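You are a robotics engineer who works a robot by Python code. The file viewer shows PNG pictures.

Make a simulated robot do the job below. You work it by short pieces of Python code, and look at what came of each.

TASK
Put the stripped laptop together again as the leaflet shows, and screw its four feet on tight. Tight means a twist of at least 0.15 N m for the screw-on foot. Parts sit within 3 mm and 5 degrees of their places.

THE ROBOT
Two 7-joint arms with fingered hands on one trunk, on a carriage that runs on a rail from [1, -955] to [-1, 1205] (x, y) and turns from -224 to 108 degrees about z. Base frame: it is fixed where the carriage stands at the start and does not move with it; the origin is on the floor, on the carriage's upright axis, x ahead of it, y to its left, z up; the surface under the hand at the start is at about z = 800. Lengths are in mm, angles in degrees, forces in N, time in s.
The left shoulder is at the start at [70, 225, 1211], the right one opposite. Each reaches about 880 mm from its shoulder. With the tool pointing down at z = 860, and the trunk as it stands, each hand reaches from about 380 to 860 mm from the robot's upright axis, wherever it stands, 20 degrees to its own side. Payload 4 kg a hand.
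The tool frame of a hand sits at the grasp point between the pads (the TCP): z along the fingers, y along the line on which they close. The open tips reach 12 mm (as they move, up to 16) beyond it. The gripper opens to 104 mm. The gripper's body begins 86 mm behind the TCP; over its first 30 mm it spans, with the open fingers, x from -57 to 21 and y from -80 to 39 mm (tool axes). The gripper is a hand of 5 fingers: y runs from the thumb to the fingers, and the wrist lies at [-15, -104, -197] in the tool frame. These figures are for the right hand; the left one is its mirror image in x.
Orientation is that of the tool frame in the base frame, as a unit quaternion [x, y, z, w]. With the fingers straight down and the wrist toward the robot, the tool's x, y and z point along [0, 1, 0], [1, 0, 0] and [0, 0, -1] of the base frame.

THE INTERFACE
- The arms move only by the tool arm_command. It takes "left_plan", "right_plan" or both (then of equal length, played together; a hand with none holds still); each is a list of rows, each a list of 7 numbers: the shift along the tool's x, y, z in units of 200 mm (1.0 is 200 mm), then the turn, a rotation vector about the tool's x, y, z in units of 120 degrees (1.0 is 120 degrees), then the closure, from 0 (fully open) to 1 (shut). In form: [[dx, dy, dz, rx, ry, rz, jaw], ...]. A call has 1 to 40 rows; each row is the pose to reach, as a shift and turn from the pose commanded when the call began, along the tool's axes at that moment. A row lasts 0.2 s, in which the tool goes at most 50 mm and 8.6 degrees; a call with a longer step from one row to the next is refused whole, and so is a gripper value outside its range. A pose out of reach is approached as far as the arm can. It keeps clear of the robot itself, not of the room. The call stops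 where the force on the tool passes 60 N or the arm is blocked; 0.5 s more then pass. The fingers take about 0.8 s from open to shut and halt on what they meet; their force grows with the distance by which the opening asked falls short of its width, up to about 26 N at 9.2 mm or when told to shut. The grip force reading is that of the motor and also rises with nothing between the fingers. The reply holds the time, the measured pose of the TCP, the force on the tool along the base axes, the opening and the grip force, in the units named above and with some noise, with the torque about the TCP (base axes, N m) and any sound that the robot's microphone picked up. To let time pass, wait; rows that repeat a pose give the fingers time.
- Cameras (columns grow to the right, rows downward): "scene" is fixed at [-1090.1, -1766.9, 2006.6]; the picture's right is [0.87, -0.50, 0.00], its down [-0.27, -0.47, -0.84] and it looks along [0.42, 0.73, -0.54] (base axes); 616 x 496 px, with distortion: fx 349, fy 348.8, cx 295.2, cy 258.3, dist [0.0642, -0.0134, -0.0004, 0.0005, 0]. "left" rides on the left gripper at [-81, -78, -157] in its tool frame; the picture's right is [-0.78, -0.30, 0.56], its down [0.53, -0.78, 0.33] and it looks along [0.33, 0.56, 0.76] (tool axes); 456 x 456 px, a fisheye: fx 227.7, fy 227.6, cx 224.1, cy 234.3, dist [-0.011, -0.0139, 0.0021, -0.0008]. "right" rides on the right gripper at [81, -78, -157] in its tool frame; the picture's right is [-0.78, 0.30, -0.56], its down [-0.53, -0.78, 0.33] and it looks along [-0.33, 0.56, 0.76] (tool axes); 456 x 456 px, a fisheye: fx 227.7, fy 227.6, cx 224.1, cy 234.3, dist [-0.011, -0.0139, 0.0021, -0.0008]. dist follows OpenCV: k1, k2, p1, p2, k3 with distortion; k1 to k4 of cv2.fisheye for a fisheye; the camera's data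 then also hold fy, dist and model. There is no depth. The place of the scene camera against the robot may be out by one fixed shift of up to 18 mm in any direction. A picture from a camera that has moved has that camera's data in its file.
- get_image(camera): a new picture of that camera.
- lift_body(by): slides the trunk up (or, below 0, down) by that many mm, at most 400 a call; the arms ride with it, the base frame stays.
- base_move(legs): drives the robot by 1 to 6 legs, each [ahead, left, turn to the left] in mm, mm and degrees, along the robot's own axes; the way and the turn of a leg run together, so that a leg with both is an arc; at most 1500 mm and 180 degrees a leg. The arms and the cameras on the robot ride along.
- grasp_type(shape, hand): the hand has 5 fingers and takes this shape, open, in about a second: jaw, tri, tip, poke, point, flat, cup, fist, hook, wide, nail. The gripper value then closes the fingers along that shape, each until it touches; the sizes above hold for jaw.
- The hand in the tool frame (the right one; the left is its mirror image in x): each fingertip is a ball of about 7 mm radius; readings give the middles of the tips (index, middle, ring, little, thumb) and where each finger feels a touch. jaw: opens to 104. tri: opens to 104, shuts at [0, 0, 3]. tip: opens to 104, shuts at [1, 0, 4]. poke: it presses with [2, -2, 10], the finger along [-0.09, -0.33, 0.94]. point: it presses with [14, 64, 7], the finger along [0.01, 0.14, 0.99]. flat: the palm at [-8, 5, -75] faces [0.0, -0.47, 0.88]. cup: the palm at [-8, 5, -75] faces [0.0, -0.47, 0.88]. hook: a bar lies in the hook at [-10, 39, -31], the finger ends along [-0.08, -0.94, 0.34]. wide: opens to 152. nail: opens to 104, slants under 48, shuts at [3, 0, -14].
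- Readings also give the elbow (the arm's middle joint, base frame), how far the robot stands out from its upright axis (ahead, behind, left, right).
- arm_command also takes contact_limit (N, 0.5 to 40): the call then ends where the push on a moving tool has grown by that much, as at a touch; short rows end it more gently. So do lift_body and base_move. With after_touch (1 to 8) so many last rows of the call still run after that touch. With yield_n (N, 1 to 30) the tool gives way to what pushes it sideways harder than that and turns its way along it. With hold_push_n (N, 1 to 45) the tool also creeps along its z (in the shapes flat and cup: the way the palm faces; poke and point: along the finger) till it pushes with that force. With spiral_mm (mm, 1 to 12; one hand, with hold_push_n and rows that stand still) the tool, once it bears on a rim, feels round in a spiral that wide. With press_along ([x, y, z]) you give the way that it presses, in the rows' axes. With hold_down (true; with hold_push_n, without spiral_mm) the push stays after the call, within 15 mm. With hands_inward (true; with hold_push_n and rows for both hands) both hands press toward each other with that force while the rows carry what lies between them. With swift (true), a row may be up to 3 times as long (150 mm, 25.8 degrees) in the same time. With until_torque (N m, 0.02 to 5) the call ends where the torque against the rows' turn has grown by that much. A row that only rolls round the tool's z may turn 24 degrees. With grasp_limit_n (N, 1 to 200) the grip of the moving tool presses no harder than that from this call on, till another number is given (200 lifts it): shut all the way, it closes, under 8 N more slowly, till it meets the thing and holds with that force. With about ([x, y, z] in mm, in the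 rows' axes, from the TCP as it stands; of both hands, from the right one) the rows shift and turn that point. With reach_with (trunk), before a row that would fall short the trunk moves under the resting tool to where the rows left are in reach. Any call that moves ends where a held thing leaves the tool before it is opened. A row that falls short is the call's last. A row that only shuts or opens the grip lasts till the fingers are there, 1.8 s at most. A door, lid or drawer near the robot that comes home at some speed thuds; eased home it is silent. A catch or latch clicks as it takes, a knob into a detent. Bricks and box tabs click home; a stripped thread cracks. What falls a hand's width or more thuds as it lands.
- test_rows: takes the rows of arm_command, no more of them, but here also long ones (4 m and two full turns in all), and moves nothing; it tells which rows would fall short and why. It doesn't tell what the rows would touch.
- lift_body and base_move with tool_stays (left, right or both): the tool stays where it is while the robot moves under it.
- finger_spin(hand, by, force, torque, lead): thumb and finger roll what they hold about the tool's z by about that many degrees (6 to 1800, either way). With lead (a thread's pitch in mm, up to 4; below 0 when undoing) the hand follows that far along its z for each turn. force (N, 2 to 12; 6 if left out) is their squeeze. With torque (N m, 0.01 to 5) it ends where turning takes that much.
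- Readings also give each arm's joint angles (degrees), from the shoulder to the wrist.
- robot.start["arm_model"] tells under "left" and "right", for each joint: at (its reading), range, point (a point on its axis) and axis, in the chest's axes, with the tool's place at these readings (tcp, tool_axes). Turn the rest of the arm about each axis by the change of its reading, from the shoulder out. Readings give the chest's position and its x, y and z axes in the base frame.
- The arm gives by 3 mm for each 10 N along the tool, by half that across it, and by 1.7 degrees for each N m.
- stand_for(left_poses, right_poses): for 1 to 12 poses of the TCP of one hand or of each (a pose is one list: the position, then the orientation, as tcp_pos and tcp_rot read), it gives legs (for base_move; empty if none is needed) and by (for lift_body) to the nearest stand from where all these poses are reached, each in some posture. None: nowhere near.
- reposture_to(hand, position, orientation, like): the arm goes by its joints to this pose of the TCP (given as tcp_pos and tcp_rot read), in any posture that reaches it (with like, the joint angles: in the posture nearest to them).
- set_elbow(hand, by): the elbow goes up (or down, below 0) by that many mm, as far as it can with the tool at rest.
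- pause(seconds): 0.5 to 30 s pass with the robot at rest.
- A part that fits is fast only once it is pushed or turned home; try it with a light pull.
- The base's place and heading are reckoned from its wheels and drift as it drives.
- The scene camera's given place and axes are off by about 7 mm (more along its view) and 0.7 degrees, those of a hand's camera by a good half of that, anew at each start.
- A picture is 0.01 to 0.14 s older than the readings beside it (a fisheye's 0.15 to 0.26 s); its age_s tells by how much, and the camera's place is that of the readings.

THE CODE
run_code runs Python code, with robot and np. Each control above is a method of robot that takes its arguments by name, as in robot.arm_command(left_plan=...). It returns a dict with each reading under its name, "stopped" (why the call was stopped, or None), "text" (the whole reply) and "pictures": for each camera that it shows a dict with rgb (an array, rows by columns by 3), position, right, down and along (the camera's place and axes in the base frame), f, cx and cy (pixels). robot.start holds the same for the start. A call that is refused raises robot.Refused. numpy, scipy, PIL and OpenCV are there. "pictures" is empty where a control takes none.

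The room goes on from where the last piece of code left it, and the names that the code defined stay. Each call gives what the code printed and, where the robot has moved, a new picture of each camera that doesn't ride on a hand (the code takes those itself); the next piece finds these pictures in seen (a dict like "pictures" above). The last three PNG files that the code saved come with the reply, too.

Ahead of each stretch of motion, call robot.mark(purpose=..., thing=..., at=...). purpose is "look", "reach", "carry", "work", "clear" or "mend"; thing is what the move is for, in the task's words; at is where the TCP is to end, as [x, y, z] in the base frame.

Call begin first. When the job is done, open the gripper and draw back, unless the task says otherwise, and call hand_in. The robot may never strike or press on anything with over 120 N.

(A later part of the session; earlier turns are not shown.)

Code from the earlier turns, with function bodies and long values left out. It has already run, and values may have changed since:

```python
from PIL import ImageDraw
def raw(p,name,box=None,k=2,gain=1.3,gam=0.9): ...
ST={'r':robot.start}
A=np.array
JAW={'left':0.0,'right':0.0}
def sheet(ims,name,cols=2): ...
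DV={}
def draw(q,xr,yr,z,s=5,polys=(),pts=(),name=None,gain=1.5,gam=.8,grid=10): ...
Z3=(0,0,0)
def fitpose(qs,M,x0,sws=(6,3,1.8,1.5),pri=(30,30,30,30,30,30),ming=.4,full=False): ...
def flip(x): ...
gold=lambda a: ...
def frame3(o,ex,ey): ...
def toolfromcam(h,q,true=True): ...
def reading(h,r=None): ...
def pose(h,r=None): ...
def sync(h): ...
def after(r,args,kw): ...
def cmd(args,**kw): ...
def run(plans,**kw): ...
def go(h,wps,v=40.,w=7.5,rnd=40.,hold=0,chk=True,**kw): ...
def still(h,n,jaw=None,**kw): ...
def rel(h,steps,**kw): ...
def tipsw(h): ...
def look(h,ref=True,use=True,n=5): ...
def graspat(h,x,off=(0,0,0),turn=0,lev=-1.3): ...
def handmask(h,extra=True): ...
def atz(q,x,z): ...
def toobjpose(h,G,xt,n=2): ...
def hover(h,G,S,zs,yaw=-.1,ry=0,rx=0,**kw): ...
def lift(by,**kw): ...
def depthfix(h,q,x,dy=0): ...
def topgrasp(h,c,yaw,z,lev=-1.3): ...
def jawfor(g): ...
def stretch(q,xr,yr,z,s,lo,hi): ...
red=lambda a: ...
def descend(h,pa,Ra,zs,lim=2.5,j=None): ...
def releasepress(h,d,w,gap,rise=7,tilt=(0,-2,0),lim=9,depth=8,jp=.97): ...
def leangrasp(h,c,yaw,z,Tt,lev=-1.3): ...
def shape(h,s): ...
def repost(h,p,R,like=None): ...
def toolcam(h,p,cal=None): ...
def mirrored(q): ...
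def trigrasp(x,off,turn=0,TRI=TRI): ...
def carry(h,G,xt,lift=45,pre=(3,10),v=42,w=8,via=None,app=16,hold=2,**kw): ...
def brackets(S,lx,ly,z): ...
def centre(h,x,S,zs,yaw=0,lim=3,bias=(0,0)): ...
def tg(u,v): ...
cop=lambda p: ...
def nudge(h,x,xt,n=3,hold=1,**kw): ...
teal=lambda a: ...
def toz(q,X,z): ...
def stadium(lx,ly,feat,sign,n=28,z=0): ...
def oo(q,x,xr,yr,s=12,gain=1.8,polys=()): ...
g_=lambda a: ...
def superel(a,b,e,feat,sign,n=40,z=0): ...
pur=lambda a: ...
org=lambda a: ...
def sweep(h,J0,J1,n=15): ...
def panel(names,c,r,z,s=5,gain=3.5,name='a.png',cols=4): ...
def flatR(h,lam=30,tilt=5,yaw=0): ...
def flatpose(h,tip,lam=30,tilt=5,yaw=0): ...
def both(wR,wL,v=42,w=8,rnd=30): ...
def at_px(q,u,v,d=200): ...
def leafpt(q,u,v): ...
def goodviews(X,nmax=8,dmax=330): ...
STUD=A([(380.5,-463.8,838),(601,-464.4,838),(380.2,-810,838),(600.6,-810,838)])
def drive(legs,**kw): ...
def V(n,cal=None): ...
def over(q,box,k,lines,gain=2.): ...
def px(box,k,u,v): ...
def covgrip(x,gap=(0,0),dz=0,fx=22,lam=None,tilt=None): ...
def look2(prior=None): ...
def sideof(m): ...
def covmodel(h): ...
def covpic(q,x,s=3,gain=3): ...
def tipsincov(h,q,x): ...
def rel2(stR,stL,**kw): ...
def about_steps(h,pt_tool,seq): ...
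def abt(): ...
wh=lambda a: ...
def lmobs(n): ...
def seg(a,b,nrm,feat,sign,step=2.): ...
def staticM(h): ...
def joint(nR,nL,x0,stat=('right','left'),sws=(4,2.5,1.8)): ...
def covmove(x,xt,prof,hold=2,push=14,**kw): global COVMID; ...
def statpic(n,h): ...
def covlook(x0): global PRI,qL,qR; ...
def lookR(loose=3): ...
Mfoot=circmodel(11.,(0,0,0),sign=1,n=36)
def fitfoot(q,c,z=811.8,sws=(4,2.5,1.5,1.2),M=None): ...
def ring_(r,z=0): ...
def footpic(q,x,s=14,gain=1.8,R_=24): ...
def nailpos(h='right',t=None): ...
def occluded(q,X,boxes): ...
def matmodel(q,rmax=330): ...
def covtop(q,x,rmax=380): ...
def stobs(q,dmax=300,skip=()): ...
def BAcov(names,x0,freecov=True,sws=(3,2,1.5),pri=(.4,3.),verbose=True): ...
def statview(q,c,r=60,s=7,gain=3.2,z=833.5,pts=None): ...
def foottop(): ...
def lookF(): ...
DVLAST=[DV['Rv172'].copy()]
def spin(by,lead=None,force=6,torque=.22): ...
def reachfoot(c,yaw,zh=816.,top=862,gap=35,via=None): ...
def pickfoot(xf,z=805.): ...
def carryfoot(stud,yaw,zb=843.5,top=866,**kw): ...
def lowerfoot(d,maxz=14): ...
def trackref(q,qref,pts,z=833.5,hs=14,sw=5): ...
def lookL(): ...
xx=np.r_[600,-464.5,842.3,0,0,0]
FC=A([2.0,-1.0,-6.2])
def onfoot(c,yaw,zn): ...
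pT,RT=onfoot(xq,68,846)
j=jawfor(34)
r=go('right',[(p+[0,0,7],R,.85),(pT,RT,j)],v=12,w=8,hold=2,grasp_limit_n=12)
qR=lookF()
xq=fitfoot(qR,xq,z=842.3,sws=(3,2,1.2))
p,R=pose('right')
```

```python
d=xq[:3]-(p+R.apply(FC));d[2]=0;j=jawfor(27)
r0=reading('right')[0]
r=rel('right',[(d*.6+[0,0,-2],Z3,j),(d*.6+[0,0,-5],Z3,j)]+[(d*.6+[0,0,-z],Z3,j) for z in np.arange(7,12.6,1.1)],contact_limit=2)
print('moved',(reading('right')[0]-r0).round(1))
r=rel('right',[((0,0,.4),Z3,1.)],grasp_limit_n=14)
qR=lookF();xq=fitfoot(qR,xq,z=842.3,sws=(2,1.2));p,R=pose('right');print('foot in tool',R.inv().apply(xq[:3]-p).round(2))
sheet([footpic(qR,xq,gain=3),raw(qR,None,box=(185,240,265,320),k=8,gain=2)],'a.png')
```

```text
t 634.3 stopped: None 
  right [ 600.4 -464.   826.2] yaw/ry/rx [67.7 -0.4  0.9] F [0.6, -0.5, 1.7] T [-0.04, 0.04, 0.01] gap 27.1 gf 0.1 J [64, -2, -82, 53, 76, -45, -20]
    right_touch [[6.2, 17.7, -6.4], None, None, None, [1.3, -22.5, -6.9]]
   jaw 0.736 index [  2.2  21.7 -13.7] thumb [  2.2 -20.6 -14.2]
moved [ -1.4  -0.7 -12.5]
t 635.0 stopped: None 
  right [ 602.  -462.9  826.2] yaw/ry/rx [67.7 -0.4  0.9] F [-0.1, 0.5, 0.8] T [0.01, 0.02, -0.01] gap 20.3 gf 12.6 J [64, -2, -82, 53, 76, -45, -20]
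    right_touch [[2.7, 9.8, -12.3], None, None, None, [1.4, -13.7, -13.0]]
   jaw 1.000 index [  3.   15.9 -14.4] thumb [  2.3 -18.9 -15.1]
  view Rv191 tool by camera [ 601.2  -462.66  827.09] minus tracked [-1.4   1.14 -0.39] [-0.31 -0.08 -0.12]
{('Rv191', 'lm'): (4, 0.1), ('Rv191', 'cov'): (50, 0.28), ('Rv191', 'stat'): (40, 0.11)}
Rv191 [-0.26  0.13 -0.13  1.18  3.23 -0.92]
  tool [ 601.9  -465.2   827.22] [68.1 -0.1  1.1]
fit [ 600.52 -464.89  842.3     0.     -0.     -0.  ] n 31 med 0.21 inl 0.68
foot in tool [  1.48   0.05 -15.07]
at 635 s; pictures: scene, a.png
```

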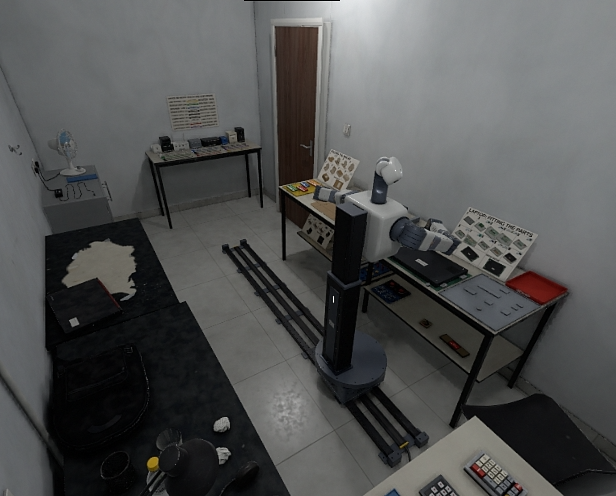

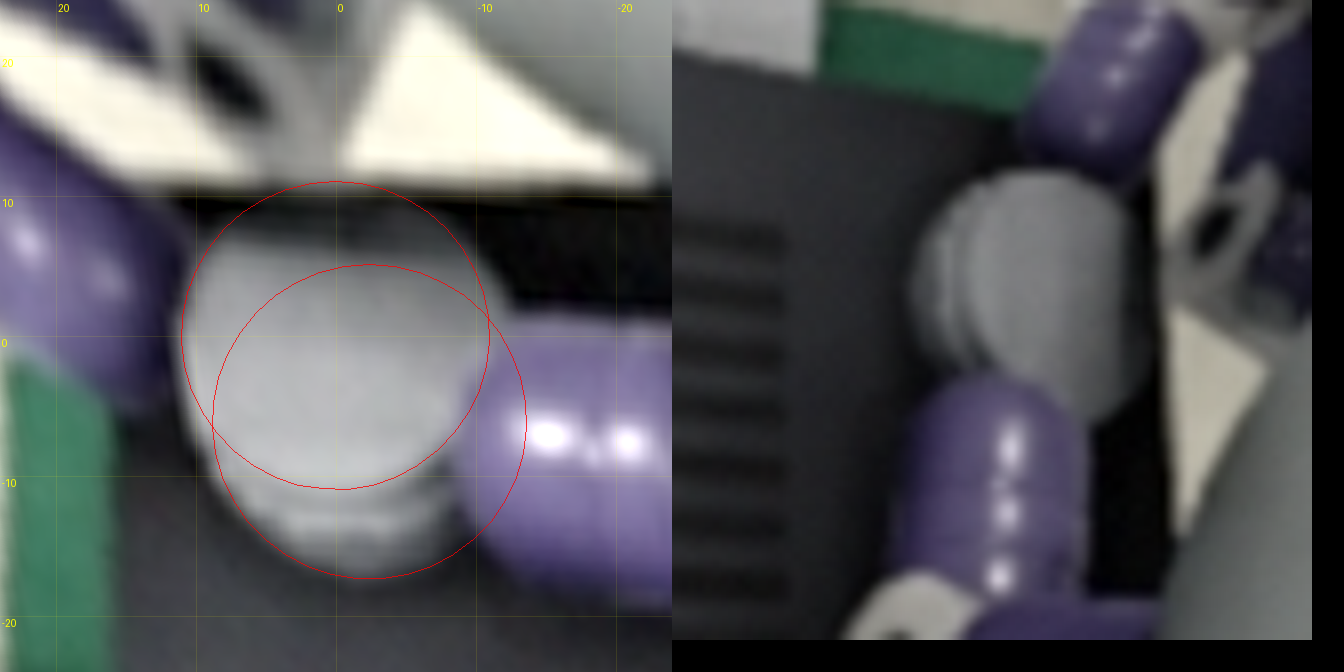

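```python
robot.mark(purpose='work',thing='foot',at=[float(v) for v in pose('right')[0]])
def wristturn(deg,step=2.5,tq=.22,c=(2.,-1.9,-12.)):
    rows=[[0,0,0,0,0,a/120,JAW['right']] for a in np.arange(step,deg+.01,step)]
    return cmd({'right_plan':[[float(v) for v in r_] for r_ in rows]},until_torque=tq,about=[float(v) for v in c])
r=wristturn(30)
print(r['text'][-300:],r['right_fingertips'])
qR=lookF()
sheet([footpic(qR,xq,gain=3),raw(qR,None,box=(185,240,265,320),k=8,gain=2)],'a.png')
```

```text
t 636.8 stopped: stopped in row 5 (right hand): the torque grew by the amount asked; the commanded pose is now the measured one 
  right [ 600.6 -465.   828.4] yaw/ry/rx [59.9 -0.5  0.7] F [-1.1, -1.3, 2.1] T [-0.01, -0.02, 0.17] gap 16.7 gf 14.0 J [66, 0, -86, 58, 68, -43, -2]
    right_touch [[-0.8, 10.5, -7.7], None, None, None, [1.0, -13.2, -8.4]]
   jaw 1.000 index [  2.7  14.6 -13.2] thumb [  0.  -17.2 -13.2]
0.8, -615.6, -0.8]
stands out: [663.0, 228.0, 2040.0, 563.0]
chest position: [0.5, -614.0, 1219.6]
chest axes: [[0.9999, -0.0116, 0.0004], [0.0116, 0.9999, 0.0004], [-0.0004, -0.0004, 1.0]]
stopped in row 5 (right hand): the torque grew by the amount asked; the commanded pose is now the measured one [[2.7, 14.6, -13.2], [-8.6, -3.2, -57.7], [-24.7, -5.0, -65.0], [-36.8, -5.1, -69.4], [0.0, -17.2, -13.2]]
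  view Rv192 tool by camera [ 600.31 -462.86  827.69] minus tracked [-0.14  1.07 -0.35] [ 0.03  0.03 -0.03]
{('Rv192', 'lm'): (2, 0.41), ('Rv192', 'cov'): (52, 0.42), ('Rv192', 'stat'): (40, 0.12)}
Rv192 [-0.15  0.21 -0.36  1.86  1.38 -4.91]
  tool [ 598.41 -465.41  831.55] [59.7 -0.2  1.1]
at 637 s; pictures: scene, a.png
```

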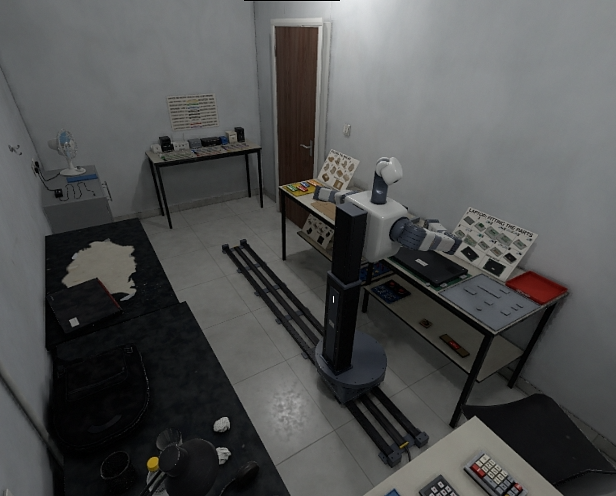

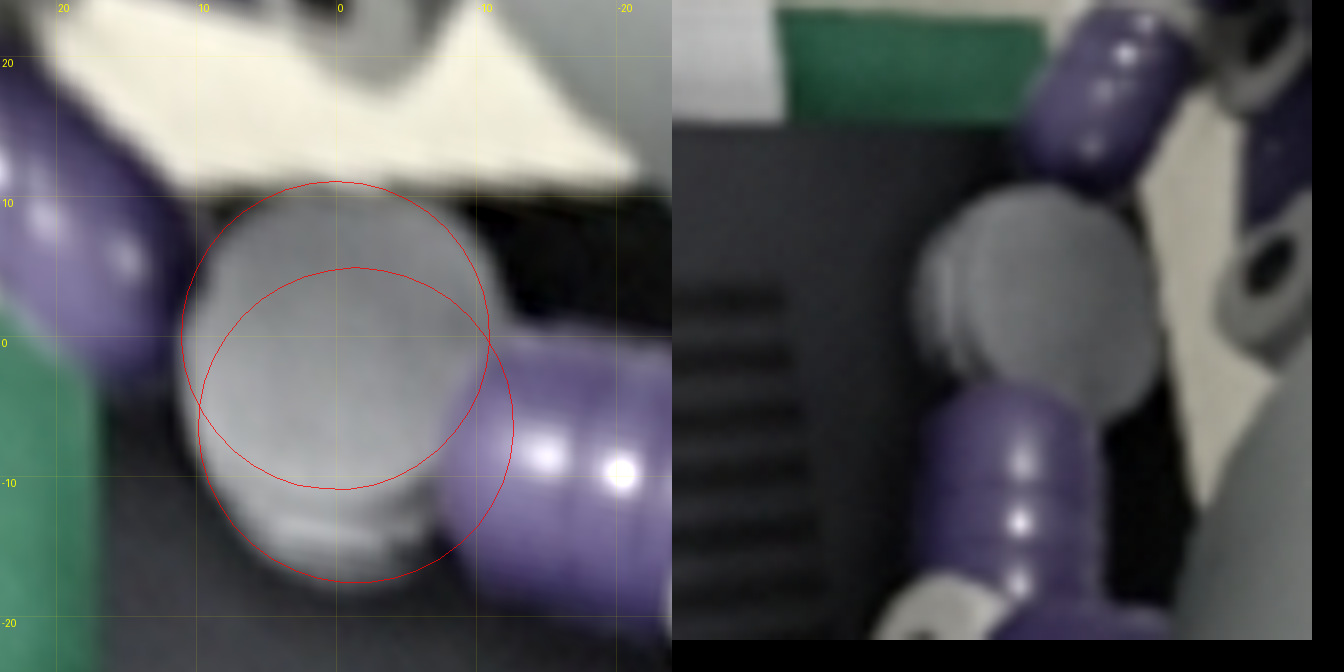

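```python
r=wristturn(7.5,step=1.5,tq=.07,c=(.5,-1.4,-10))
print(r['text'][-200:])
```

```text
t 638.8 stopped: None 
  right [ 600.2 -465.   828.6] yaw/ry/rx [52.4 -0.6  0.8] F [-3.8, -2.2, 1.0] T [0.01, -0.05, 0.3] gap 16.9 gf 13.7 J [66, 0, -86, 61, 59, -44, 13]
    right_touch [[-0.5, 10.9, -8.7], None, None, None, [0.0, -12.3, -8.0]]
   jaw 1.000 index [  2.9  16.4 -13.6] thumb [  0.  -17.2 -13.2]
heading: [-0.8, -615.6, -0.8]
stands out: [661.0, 228.0, 2040.0, 563.0]
chest position: [0.1, -613.9, 1219.6]
chest axes: [[0.9999, -0.0116, 0.0007], [0.0116, 0.9999, 0.0003], [-0.0007, -0.0003, 1.0]]
at 639 s; pictures: scene
```

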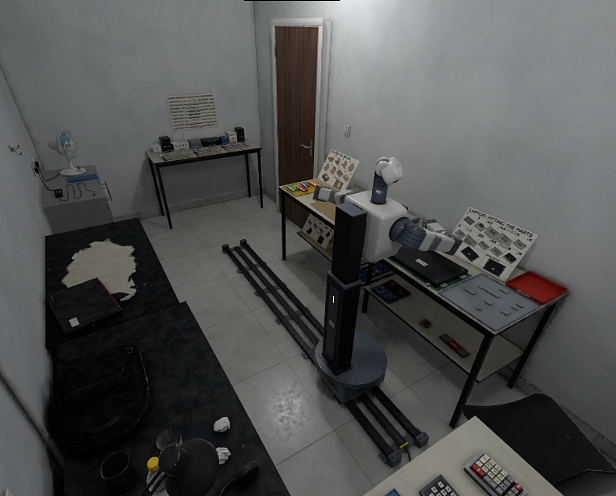

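```python
sync('right');p,R=pose('right');j=jawfor(29)
robot.mark(purpose='clear',thing='foot',at=[float(v) for v in p+[0,0,20]])
r=rel('right',[(Z3,Z3,j)])
sync('right');p,R=pose('right')
pT,RT=onfoot((380.5,-464),68,846.5)
robot.mark(purpose='reach',thing='foot',at=[float(v) for v in pT+[0,0,-12]])
r=go('right',[(p+[0,0,24],R,j),(pT+[12,0,10],RT,j),(pT,RT,j)],v=40,w=8,rnd=18,hold=3)
DVLAST[0]=DV['Rv176'].copy();qR=lookF();xq=fitfoot(qR,(380.5,-464),z=842.3,sws=(4,3,2,1.2));p,R=pose('right');print('foot in tool',R.inv().apply(xq[:3]-p).round(2))
sheet([footpic(qR,xq,gain=3),raw(qR,None,box=(185,240,265,320),k=8,gain=2)],'a.png')
```

```text
t 640.5 stopped: None 
  right [ 600.2 -465.   828.6] yaw/ry/rx [52.3 -0.6  0.8] F [-0.4, 0.1, -1.1] T [-0.01, 0.04, -0.04] gap 29.6 gf 0.1 J [66, 0, -87, 61, 59, -44, 13]
    right_mean force [-0.66, 0.13, -0.07]
   jaw 0.718 index [  1.8  21.9 -14.1] thumb [  2.5 -22.6 -14.6]
t 642.8 stopped: None 
  right [ 383.6 -462.1  839.9] yaw/ry/rx [67.4 -0.2  0.7] F [0.0, 0.1, 0.1] T [0.0, 0.01, 0.02] gap 29.4 gf 0.0 J [60, 11, -93, 104, 41, -56, 32]
    right_mean force [0.09, 0.01, -0.22]
   jaw 0.718 index [  1.8  21.9 -14.1] thumb [  2.5 -22.6 -14.6]
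  view Rv193 tool by camera [ 383.48 -461.77  840.77] minus tracked [0.72 1.97 0.45] [-0.17  0.   -0.47]
{('Rv193', 'cov'): (82, 0.24), ('Rv193', 'stat'): (62, 0.18)}
Rv193 [ 0.6   0.61  0.06  2.53 -2.64  1.56]
  tool [ 384.49 -460.61  840.55] [67.4  0.3 -0.1]
fit [ 380.15 -463.39  842.3    -0.      0.     -0.  ] n 29 med 0.17 inl 0.93
foot in tool [ 2.96 -4.24 -1.72]
at 643 s; pictures: scene, a.png
```

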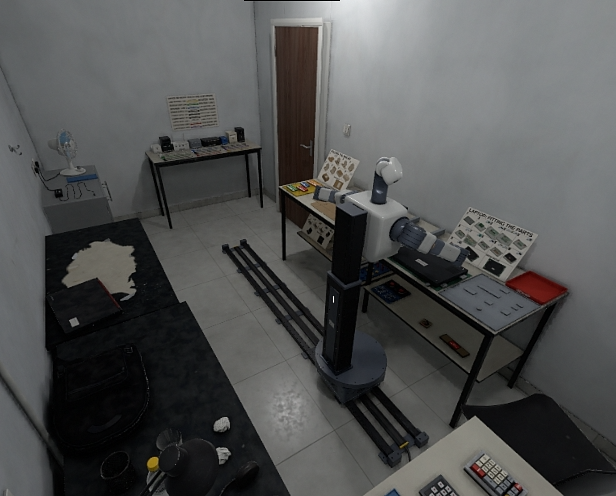

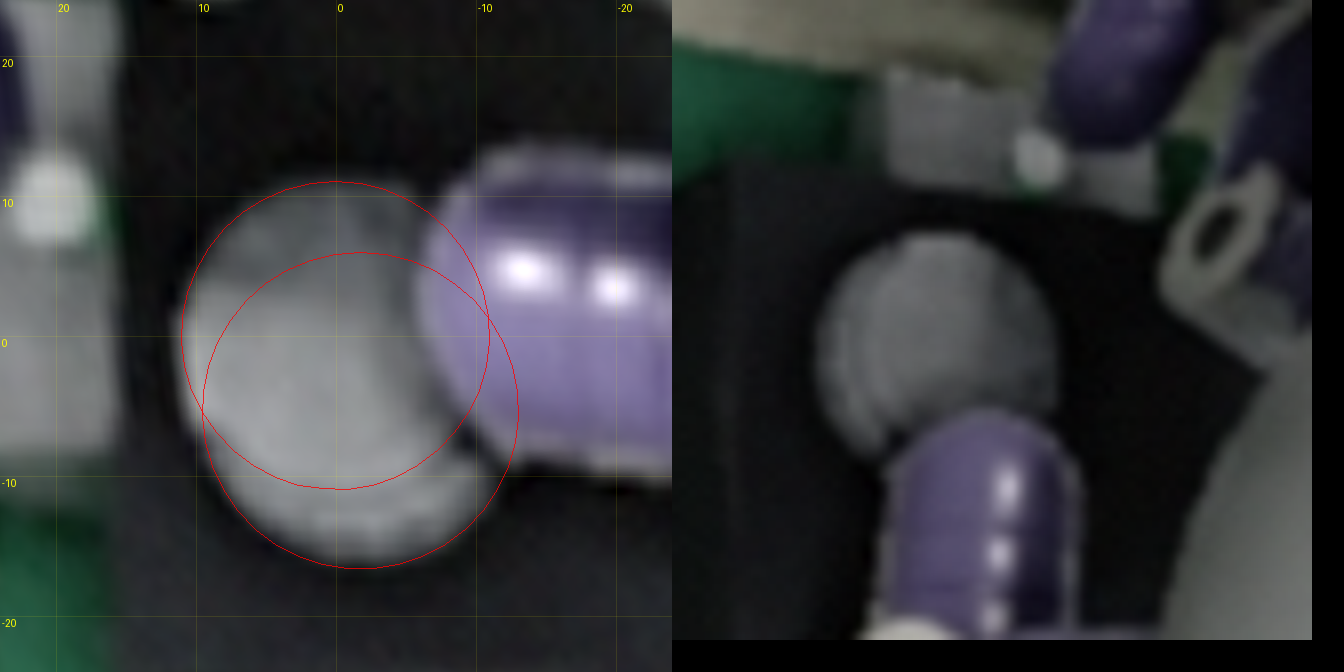

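```python
def regrip(xq,k=.8):
    p,R=pose('right');d=xq[:3]-(p+R.apply([2.,-1.2,-6.2]));d[2]=0;j=jawfor(27);dz=p[2]-827.4
    r0=reading('right')[0]
    r=rel('right',[(d*k+[0,0,-1],Z3,j),(d*k+[0,0,-4],Z3,j)]+[(d*k+[0,0,-z],Z3,j) for z in np.linspace(6.5,dz,5)],contact_limit=2.5)
    print('moved',(reading('right')[0]-r0).round(1),'wanted',d.round(1));return r
r=regrip(xq)
assert not r['stopped'] or reading('right')[0][2]<829
r=rel('right',[((0,0,.3),Z3,1.)],grasp_limit_n=14)
tc=r['right_touch'];print(tc)
c=(A(tc[0])+A(tc[4]))/2
robot.mark(purpose='work',thing='foot',at=[float(v) for v in pose('right')[0]])
if abs(c[0]-2)<2.5 and r['right_finger_gap']>14:
    r=wristturn(25,c=c)
```

```text
t 644.6 stopped: None 
  right [ 383.8 -463.9  825.2] yaw/ry/rx [67.4 -0.2  0.7] F [-0.2, -0.7, 1.1] T [0.03, 0.02, -0.03] gap 27.4 gf 0.0 J [59, 11, -94, 103, 39, -54, 32]
    right_touch [[6.2, 16.6, -7.5], None, None, None, [2.2, -15.3, -12.5]]
   jaw 0.736 index [  1.7  20.6 -13.8] thumb [  1.7 -22.  -15. ]
moved [  0.2  -1.8 -14.7] wanted [-2.1 -2.4  0. ]
t 646.1 stopped: None 
  right [ 381.4 -463.8  827.9] yaw/ry/rx [67.5 -0.2  0.5] F [-1.2, -3.7, 1.6] T [-0.08, 0.0, 0.08] gap 17.6 gf 13.6 J [59, 11, -94, 103, 39, -55, 32]
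    right_touch [[0.1, 9.8, -8.5], None, None, None, [-0.2, -14.6, -8.0]]
   jaw 1.000 index [  3.2  15.8 -13.4] thumb [  2.2 -18.6 -13.6]
[[0.1, 9.8, -8.5], None, None, None, [-0.2, -14.6, -8.0]]
t 648.5 stopped: None 
  right [ 383.5 -465.9  827.6] yaw/ry/rx [42.7 -0.6  0.9] F [-1.6, -8.4, 4.2] T [0.05, -0.05, 0.14] gap 16.4 gf 14.1 J [51, 8, -90, 106, 21, -72, 57]
    right_touch [[0.4, 9.2, -9.3], None, None, None, [-1.1, -13.0, -8.8]]
   jaw 1.000 index [  4.3  14.8 -14.5] thumb [ -0.7 -18.  -13.7]
at 648 s; pictures: scene
```

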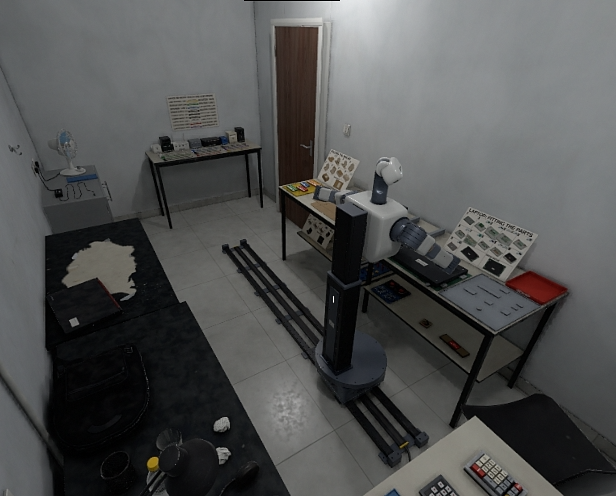

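```python
def turnstep(deg,relieve=True,n=3):
    r=ST['r'];F=A(r['right_wrist_force']);p,R=pose('right');tc=r['right_touch'];c=(A(tc[0])+A(tc[4]))/2
    d=np.r_[F[:2]*.17,0] if relieve else np.zeros(3);dl=R.inv().apply(d)
    rows=[[*(dl*min(1,2*k/n)/200),0,0,deg*k/n/120,JAW['right']] for k in range(1,n+1)]
    r=cmd({'right_plan':[[float(v) for v in r_] for r_ in rows]},about=[float(v) for v in c])
    tc=r['right_touch'];p,R=reading('right')
    if tc[0] and tc[4]:
        c=R.apply((A(tc[0])+A(tc[4]))/2)/1000;F=A(r['right_wrist_force']);print('   twist about the foot %.3f'%(r['right_torque'][2]-np.cross(c,F)[2]))
    return r
qa=look('right',ref=False,use=False)
r=turnstep(6)
qb=look('right',ref=False,use=False)
sheet([raw(q_,None,box=(185,240,265,320),k=9,gain=3) for q_ in (qa,qb)],'a.png')
```

```text
view Rv194 tool by camera [ 382.08 -463.91  829.33] minus tracked [-0.71  1.    0.87] [0.01 0.13 0.01]
t 649.3 stopped: None 
  right [ 382.5 -465.5  827.6] yaw/ry/rx [37.  -0.4  1.2] F [-1.2, -1.8, 5.7] T [0.07, -0.07, 0.2] gap 16.1 gf 14.1 J [50, 7, -89, 106, 18, -77, 62]
    right_touch [[-0.6, 10.2, -8.1], None, None, None, [2.3, -13.2, -9.9]]
   jaw 1.000 index [  4.2  15.2 -13.4] thumb [  2.5 -17.9 -14.6]
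   twist about the foot 0.197
  view Rv195 tool by camera [ 381.74 -465.11  828.21] minus tracked [-0.38  0.19  0.31] [-0.06  0.07  0.  ]
at 649 s; pictures: scene, a.png
```

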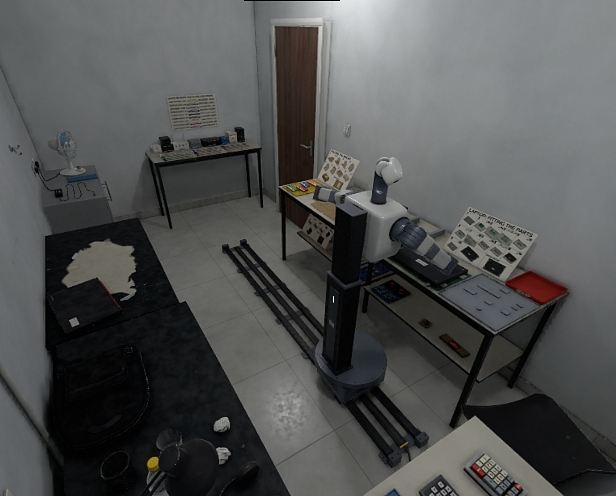

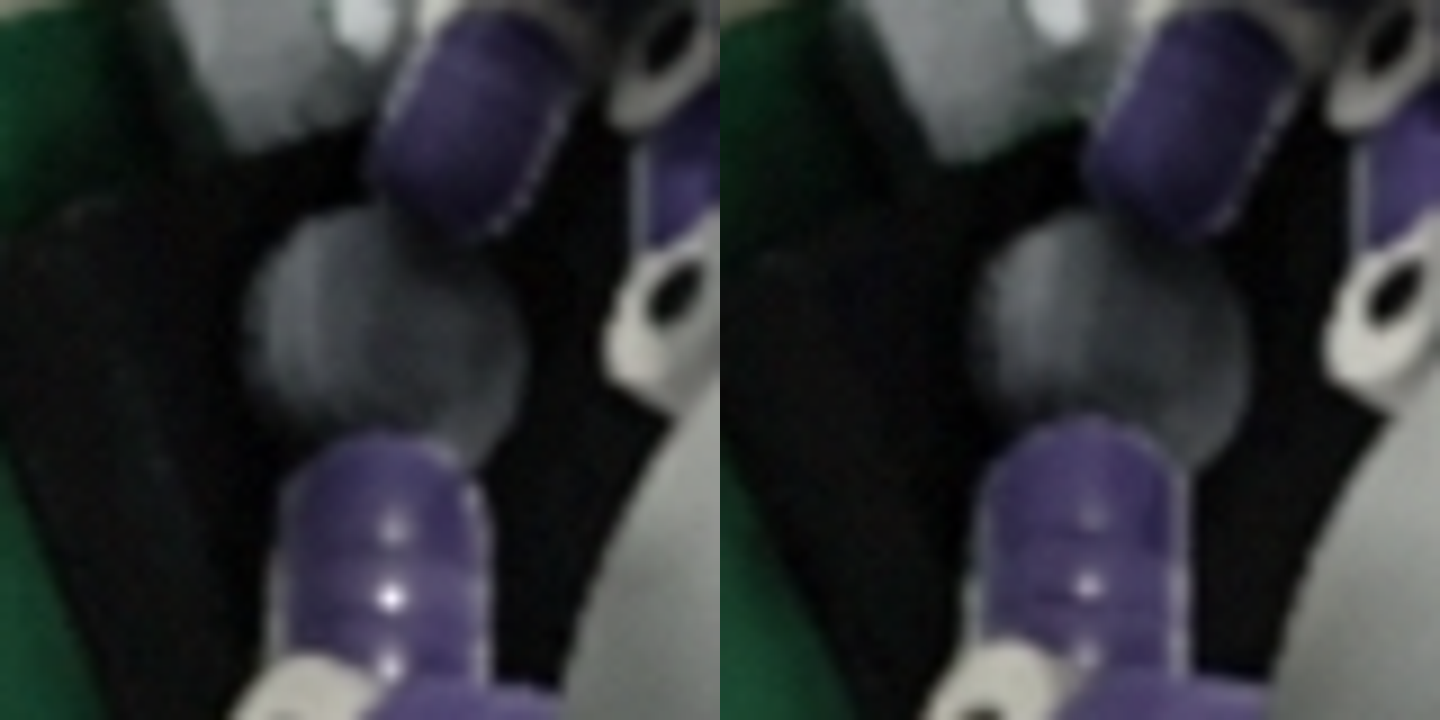

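```python
r=turnstep(6)
```

```text
t 650.1 stopped: None 
  right [ 381.7 -465.4  829.7] yaw/ry/rx [30.9 -0.1  0.7] F [-2.4, 0.8, 3.0] T [0.0, -0.07, 0.25] gap 15.8 gf 13.8 J [49, 5, -90, 106, 16, -81, 67]
    right_touch [[-0.2, 9.9, -6.9], None, None, None, [3.4, -12.6, -9.9]]
   jaw 1.000 index [  4.2  15.2 -13.4] thumb [  2.5 -17.9 -14.6]
   twist about the foot 0.250
at 650 s; pictures: scene
```

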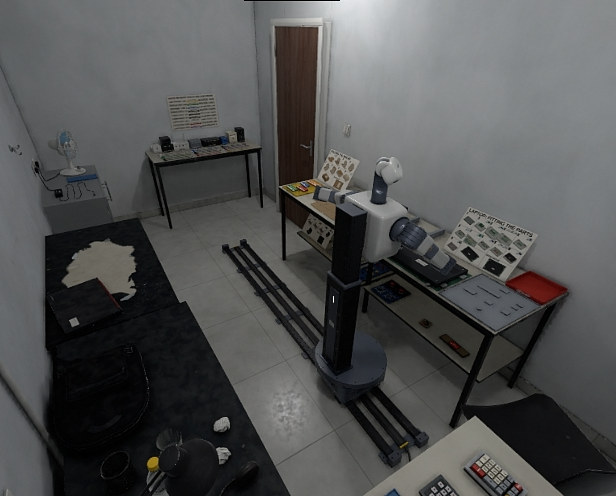

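```python
xf3=fitpose([V(n) for n in ('Rv81','Rv47','Rv108','Rv80','Rv169')],Mfoot,(408,-1058,811.8,0,0,0),pri=(5,5,.5,.01,.01,.01),sws=(4,3,2,1.2))
assert np.hypot(xf3[0]-408,xf3[1]+1058)<6
sync('right');p,R=pose('right')
robot.mark(purpose='clear',thing='foot',at=[float(v) for v in p+[0,0,25]])
r=rel('right',[(Z3,Z3,jawfor(29))]);sync('right')
r=reachfoot(xf3,40,top=868)
qR=lookR();xf=fitfoot(qR,xf3)
print('nail',nailpos().round(2),'foot',xf[:3].round(2))
sheet([footpic(qR,xf),raw(qR,None,box=(120,170,300,350),k=4,gain=1.8)],'a.png')
```

```text
fit [  408.   -1058.8    812.72     0.       0.      -0.  ] n 173 med 0.26 inl 0.92
t 651.8 stopped: None 
  right [ 382.  -465.8  829.7] yaw/ry/rx [30.9 -0.2  0.8] F [-0.3, -0.6, 0.9] T [0.0, 0.02, 0.01] gap 29.6 gf 0.0 J [49, 5, -89, 106, 16, -82, 67]
    right_mean force [-0.55, 0.09, -0.01]
   jaw 0.718 index [  2.1  22.5 -13.1] thumb [  2.  -22.3 -14.7]
   ! tracked [  410.55 -1060.06   809.82] read [  407.2 -1060.8   809.1]
t 656.0 stopped: None 
  right [  407.2 -1060.8   809.1] yaw/ry/rx [39.3 -0.9  0.8] F [-0.7, 0.3, -0.8] T [-0.01, 0.02, -0.01] gap 33.2 gf 0.1 J [51, 89, -90, 100, 126, -23, -63]
    right_mean force [-0.02, -0.34, 0.0]
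   jaw 0.662 index [  2.3  23.7 -12.6] thumb [  2.9 -24.2 -15.8]
  view Rv196 tool by camera [  407.67 -1059.77   809.86] minus tracked [-2.88  0.29  0.03] [ 0.19  0.16 -0.76]
refine Rv196 [ 0.14 -0.01  0.01  0.39  1.52 -1.82] n 52 base 2 med 0.22 base med 0.27
  tool [  406.21 -1061.9    810.83] [39.2 -0.8  0.9]
fit [  408.51 -1059.46   811.8     -0.      -0.      -0.  ] n 36 med 0.25 inl 0.83
nail [  403.71 -1060.61   817.02] foot [  408.51 -1059.46   811.8 ]
at 656 s; pictures: scene, a.png
```

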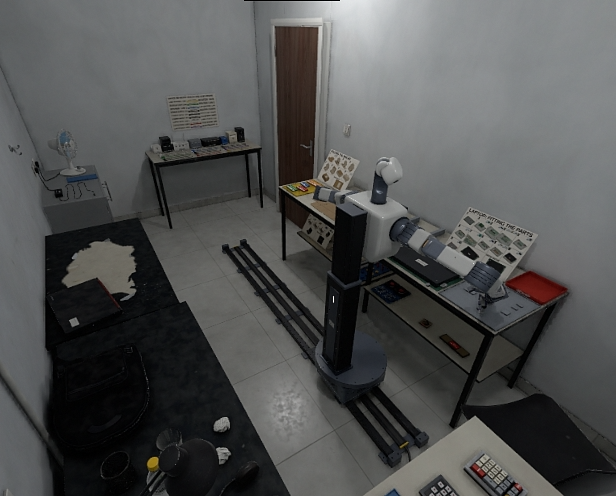

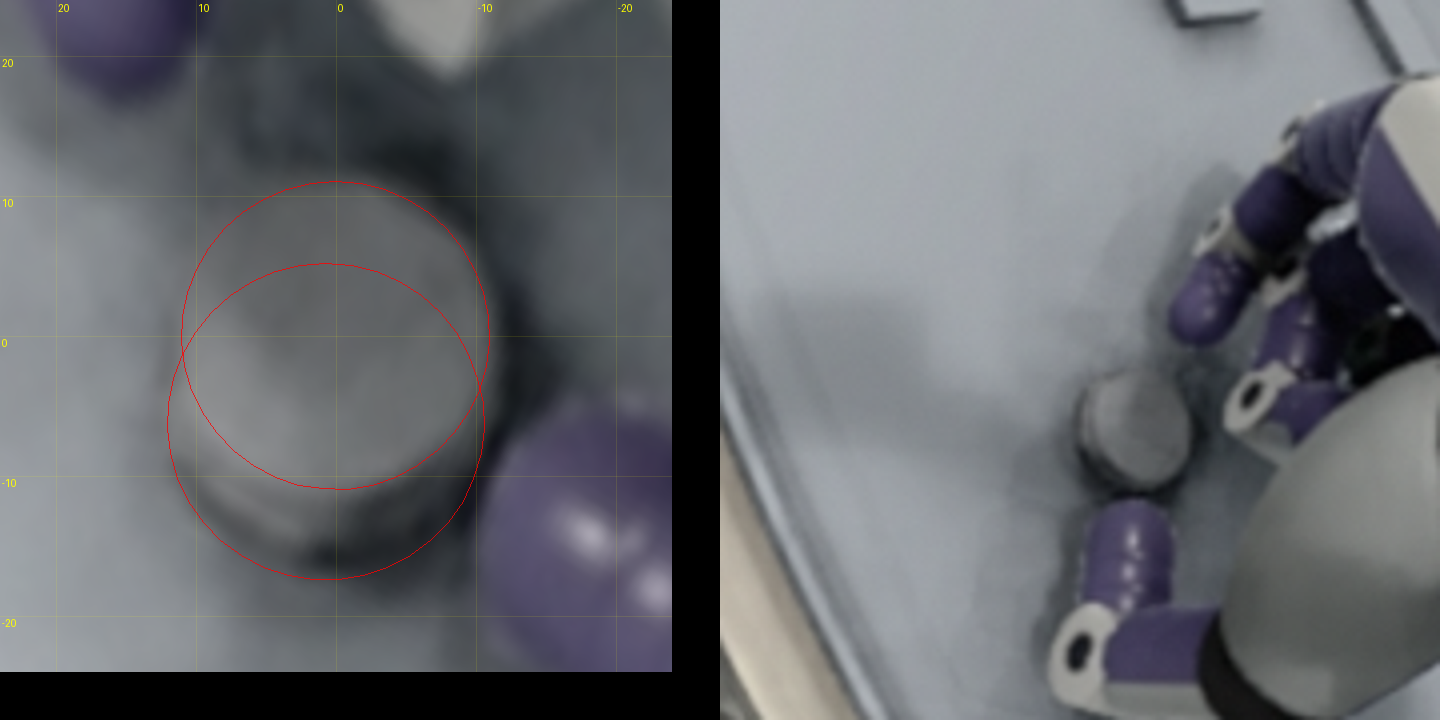

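```python
xf[0]-=.6
r=pickfoot(xf,z=806.4)
qR=lookR();p,R=pose('right');print('foot top in tool (if it stayed)',R.inv().apply(xf[:3]-p).round(2))
xq=fitfoot(qR,xf,sws=(3,2,1.2));print('foot top in tool (seen)',R.inv().apply(xq[:3]-p).round(2))
sheet([footpic(qR,xq),raw(qR,None,box=(185,240,265,320),k=8,gain=2)],'a.png')
```

```text
! tracked [  410.41 -1060.75   800.21] read [  413.7 -1061.3   798.1]
t 657.0 stopped: None 
  right [  413.7 -1061.3   798.1] yaw/ry/rx [39.8 -1.   0.9] F [-0.3, -0.3, 1.8] T [0.0, 0.04, 0.0] gap 33.2 gf 0.0 J [50, 87, -90, 98, 128, -23, -66]
    right_touch [[4.4, 19.8, -6.1], None, None, None, [1.4, -25.3, -7.5]]
   jaw 0.662 index [  2.3  23.7 -12.6] thumb [  2.9 -24.2 -15.8]
   ! tracked [  410.41 -1060.75   800.21] read [  413.6 -1061.2   797.9]
t 657.7 stopped: None 
  right [  413.6 -1061.2   797.9] yaw/ry/rx [39.8 -1.   0.9] F [-0.2, 1.0, 2.3] T [0.05, -0.01, -0.01] gap 21.1 gf 2.2 J [50, 87, -90, 98, 128, -23, -66]
    right_mean force [-0.02, -0.35, 1.9]
    right_touch [[6.4, 11.6, -9.1], None, None, None, [2.4, -17.1, -9.5]]
   jaw 1.000 index [  2.9  15.8 -13.8] thumb [  2.1 -19.4 -14.5]
moved [  6.4  -0.4 -11.2] asked [  4.2   1.2 -10.6]
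  view Rv197 tool by camera [  412.49 -1058.75   798.23] minus tracked [ 2.08  2.   -1.98] [ 0.11 -0.09  0.73]
refine Rv197 [ 0.25 -0.03 -0.1   0.31  2.64 -1.65] n 45 base 2 med 0.21 base med 0.27
  tool [  410.69 -1062.17   798.57] [39.7 -0.8  0.9]
foot top in tool (if it stayed) [  3.91  -0.14 -13.23]
fit [  408.67 -1059.25   811.8      0.      -0.      -0.  ] n 36 med 0.36 inl 0.81
foot top in tool (seen) [  3.59   0.58 -13.21]
at 658 s; pictures: scene, a.png
```

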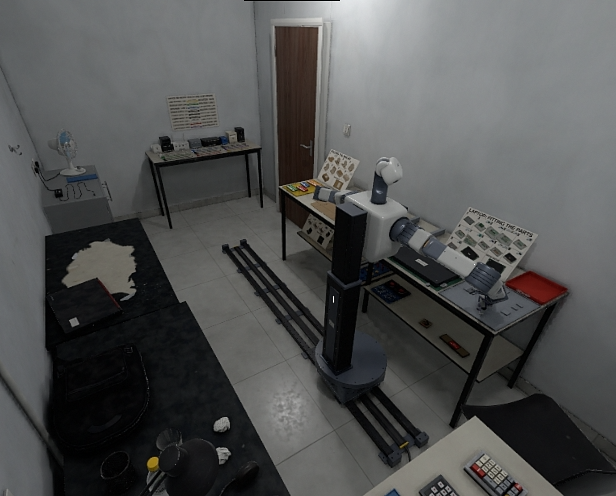

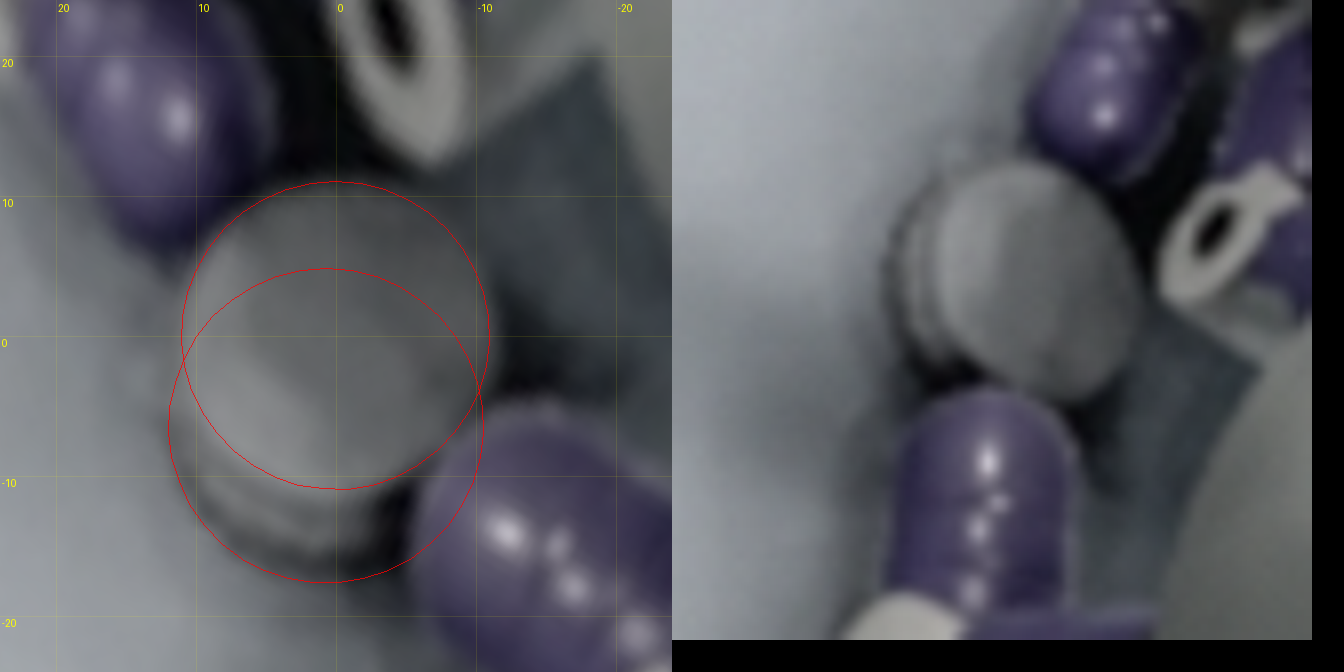

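```python
p,R=pose('right');d=R.apply([.8,0,0])+[0,0,.6]
r=rel('right',[(d,Z3,1.)]*4,grasp_limit_n=7)
qR=lookR();p,R=pose('right')
xq=fitfoot(qR,xq,sws=(3,2,1.2));print('foot top in tool (seen)',R.inv().apply(xq[:3]-p).round(2))
sheet([footpic(qR,xq),raw(qR,None,box=(185,240,265,320),k=8,gain=2)],'a.png')
```

```text
! tracked [  410.18 -1061.56   799.17] read [  412.2 -1058.3   798.9]
t 658.8 stopped: None 
  right [  412.2 -1058.3   798.9] yaw/ry/rx [39.8 -1.   1.1] F [-1.1, -0.5, 0.5] T [0.01, -0.02, 0.02] gap 16.6 gf 6.9 J [50, 87, -90, 98, 128, -23, -65]
    right_mean force [-0.33, -0.59, 0.86]
    right_touch [[2.1, 10.8, -11.1], None, None, None, [2.7, -12.0, -13.5]]
   jaw 1.000 index [  3.2  15.5 -13. ] thumb [  2.9 -17.8 -14.7]
  view Rv198 tool by camera [  412.88 -1057.54   798.62] minus tracked [ 2.7   4.02 -0.55] [ 0.1  -0.13  0.11]
refine Rv198 [ 0.14  0.06 -0.05 -0.21  2.38 -2.13] n 51 base 2 med 0.21 base med 0.17
  tool [  410.42 -1060.15   799.04] [39.7 -0.8  0.9]
fit [  408.03 -1057.     811.8      0.      -0.      -0.  ] n 34 med 0.27 inl 0.79
foot top in tool (seen) [  4.     0.44 -12.73]
at 659 s; pictures: scene, a.png
```

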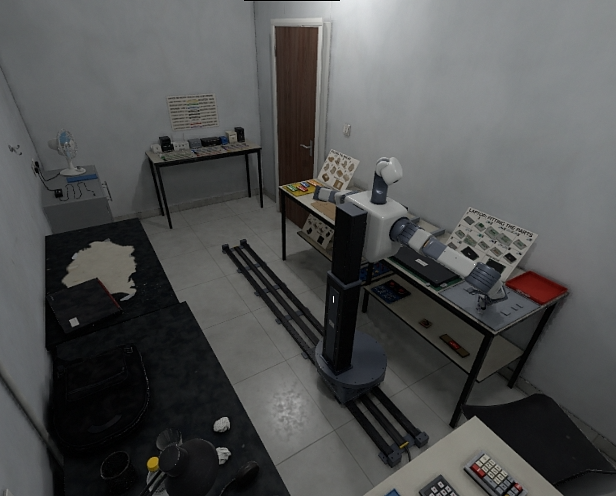

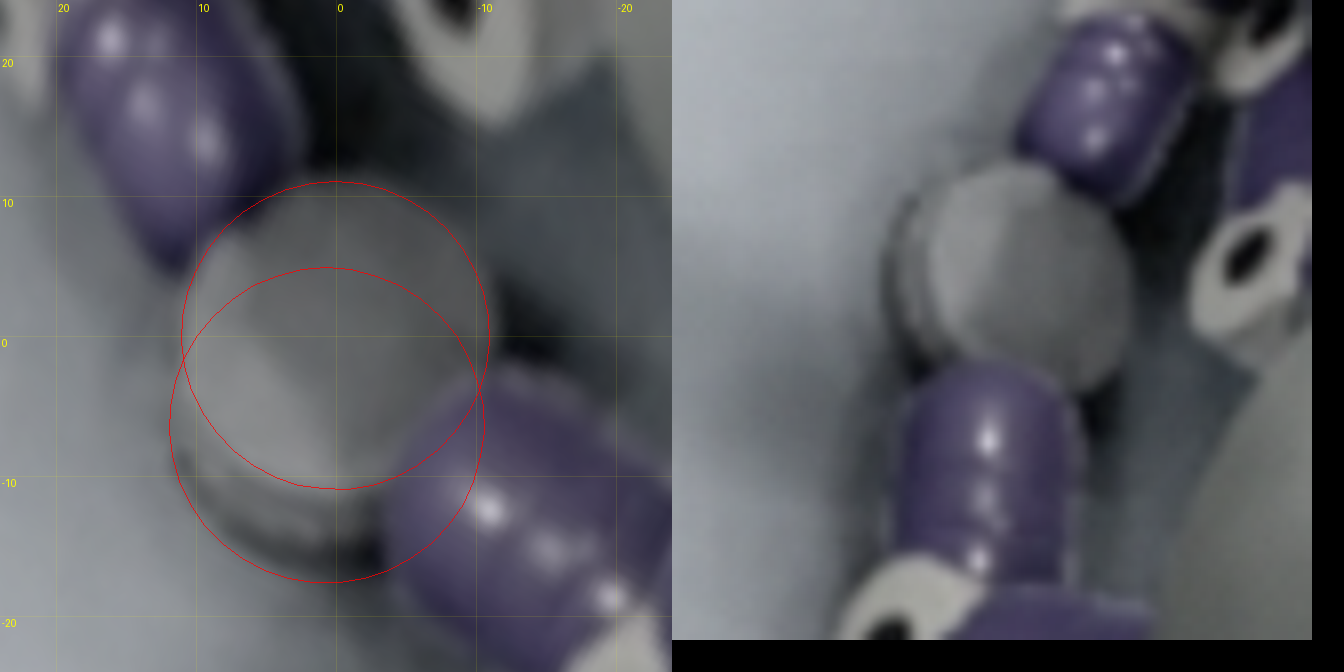

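```python
FT=A([4.3,0.1,-13.3]);STUD[3]=(600.6,-810.3,838)
r=carryfoot(STUD[3],50)
DVLAST[0]=np.zeros(6);qR=lookF();print('foot top (grip model)',foottop().round(2))
xx=np.r_[foottop(),0,0,0]
ims=[]
for q in (V('Rv165'),V('Rv169'),qR):
    im=draw(q,(505,640),(-850,-745),833.5,s=5.6,gain=2.6,pts=[STUD[3],(*STUD[3][:2],833.5)]);ImageDraw.Draw(im).text((40,20),str(q['position'].round()),fill='red');ims.append(im)
sheet(ims,'a.png',cols=3);footpic(qR,xx,gain=2.5).save('b.png')
```

```text
! tracked [ 604.02 -812.91  839.  ] read [ 605.5 -810.8  835.5]
t 662.1 stopped: None 
  right [ 605.5 -810.8  835.5] yaw/ry/rx [50.  -0.9  1.1] F [0.5, -0.1, -0.5] T [0.01, -0.03, -0.02] gap 16.7 gf 7.0 J [68, 47, -90, 84, 89, -36, -20]
    right_mean force [0.6, -0.02, -0.15]
    right_touch [[2.3, 10.8, -10.6], None, None, None, [4.5, -11.7, -13.4]]
   jaw 1.000 index [  4.1  14.3 -13.7] thumb [  2.9 -17.1 -14.4]
  view Rv199 tool by camera [ 605.85 -810.29  837.24] minus tracked [ 1.82  2.61 -1.76] [ 0.11 -0.01  0.1 ]
{('Rv199', 'lm'): (44, 0.18), ('Rv199', 'cov'): (109, 0.16), ('Rv199', 'stat'): (32, 0.12)}
Rv199 [ 0.33  0.23 -0.1   1.63  0.65 -0.18]
  tool [ 606.13 -812.19  837.44] [49.9 -0.5  0.9]
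foot top (grip model) [ 602.78 -809.56  850.75]
at 662 s; pictures: scene, a.png, b.png
```

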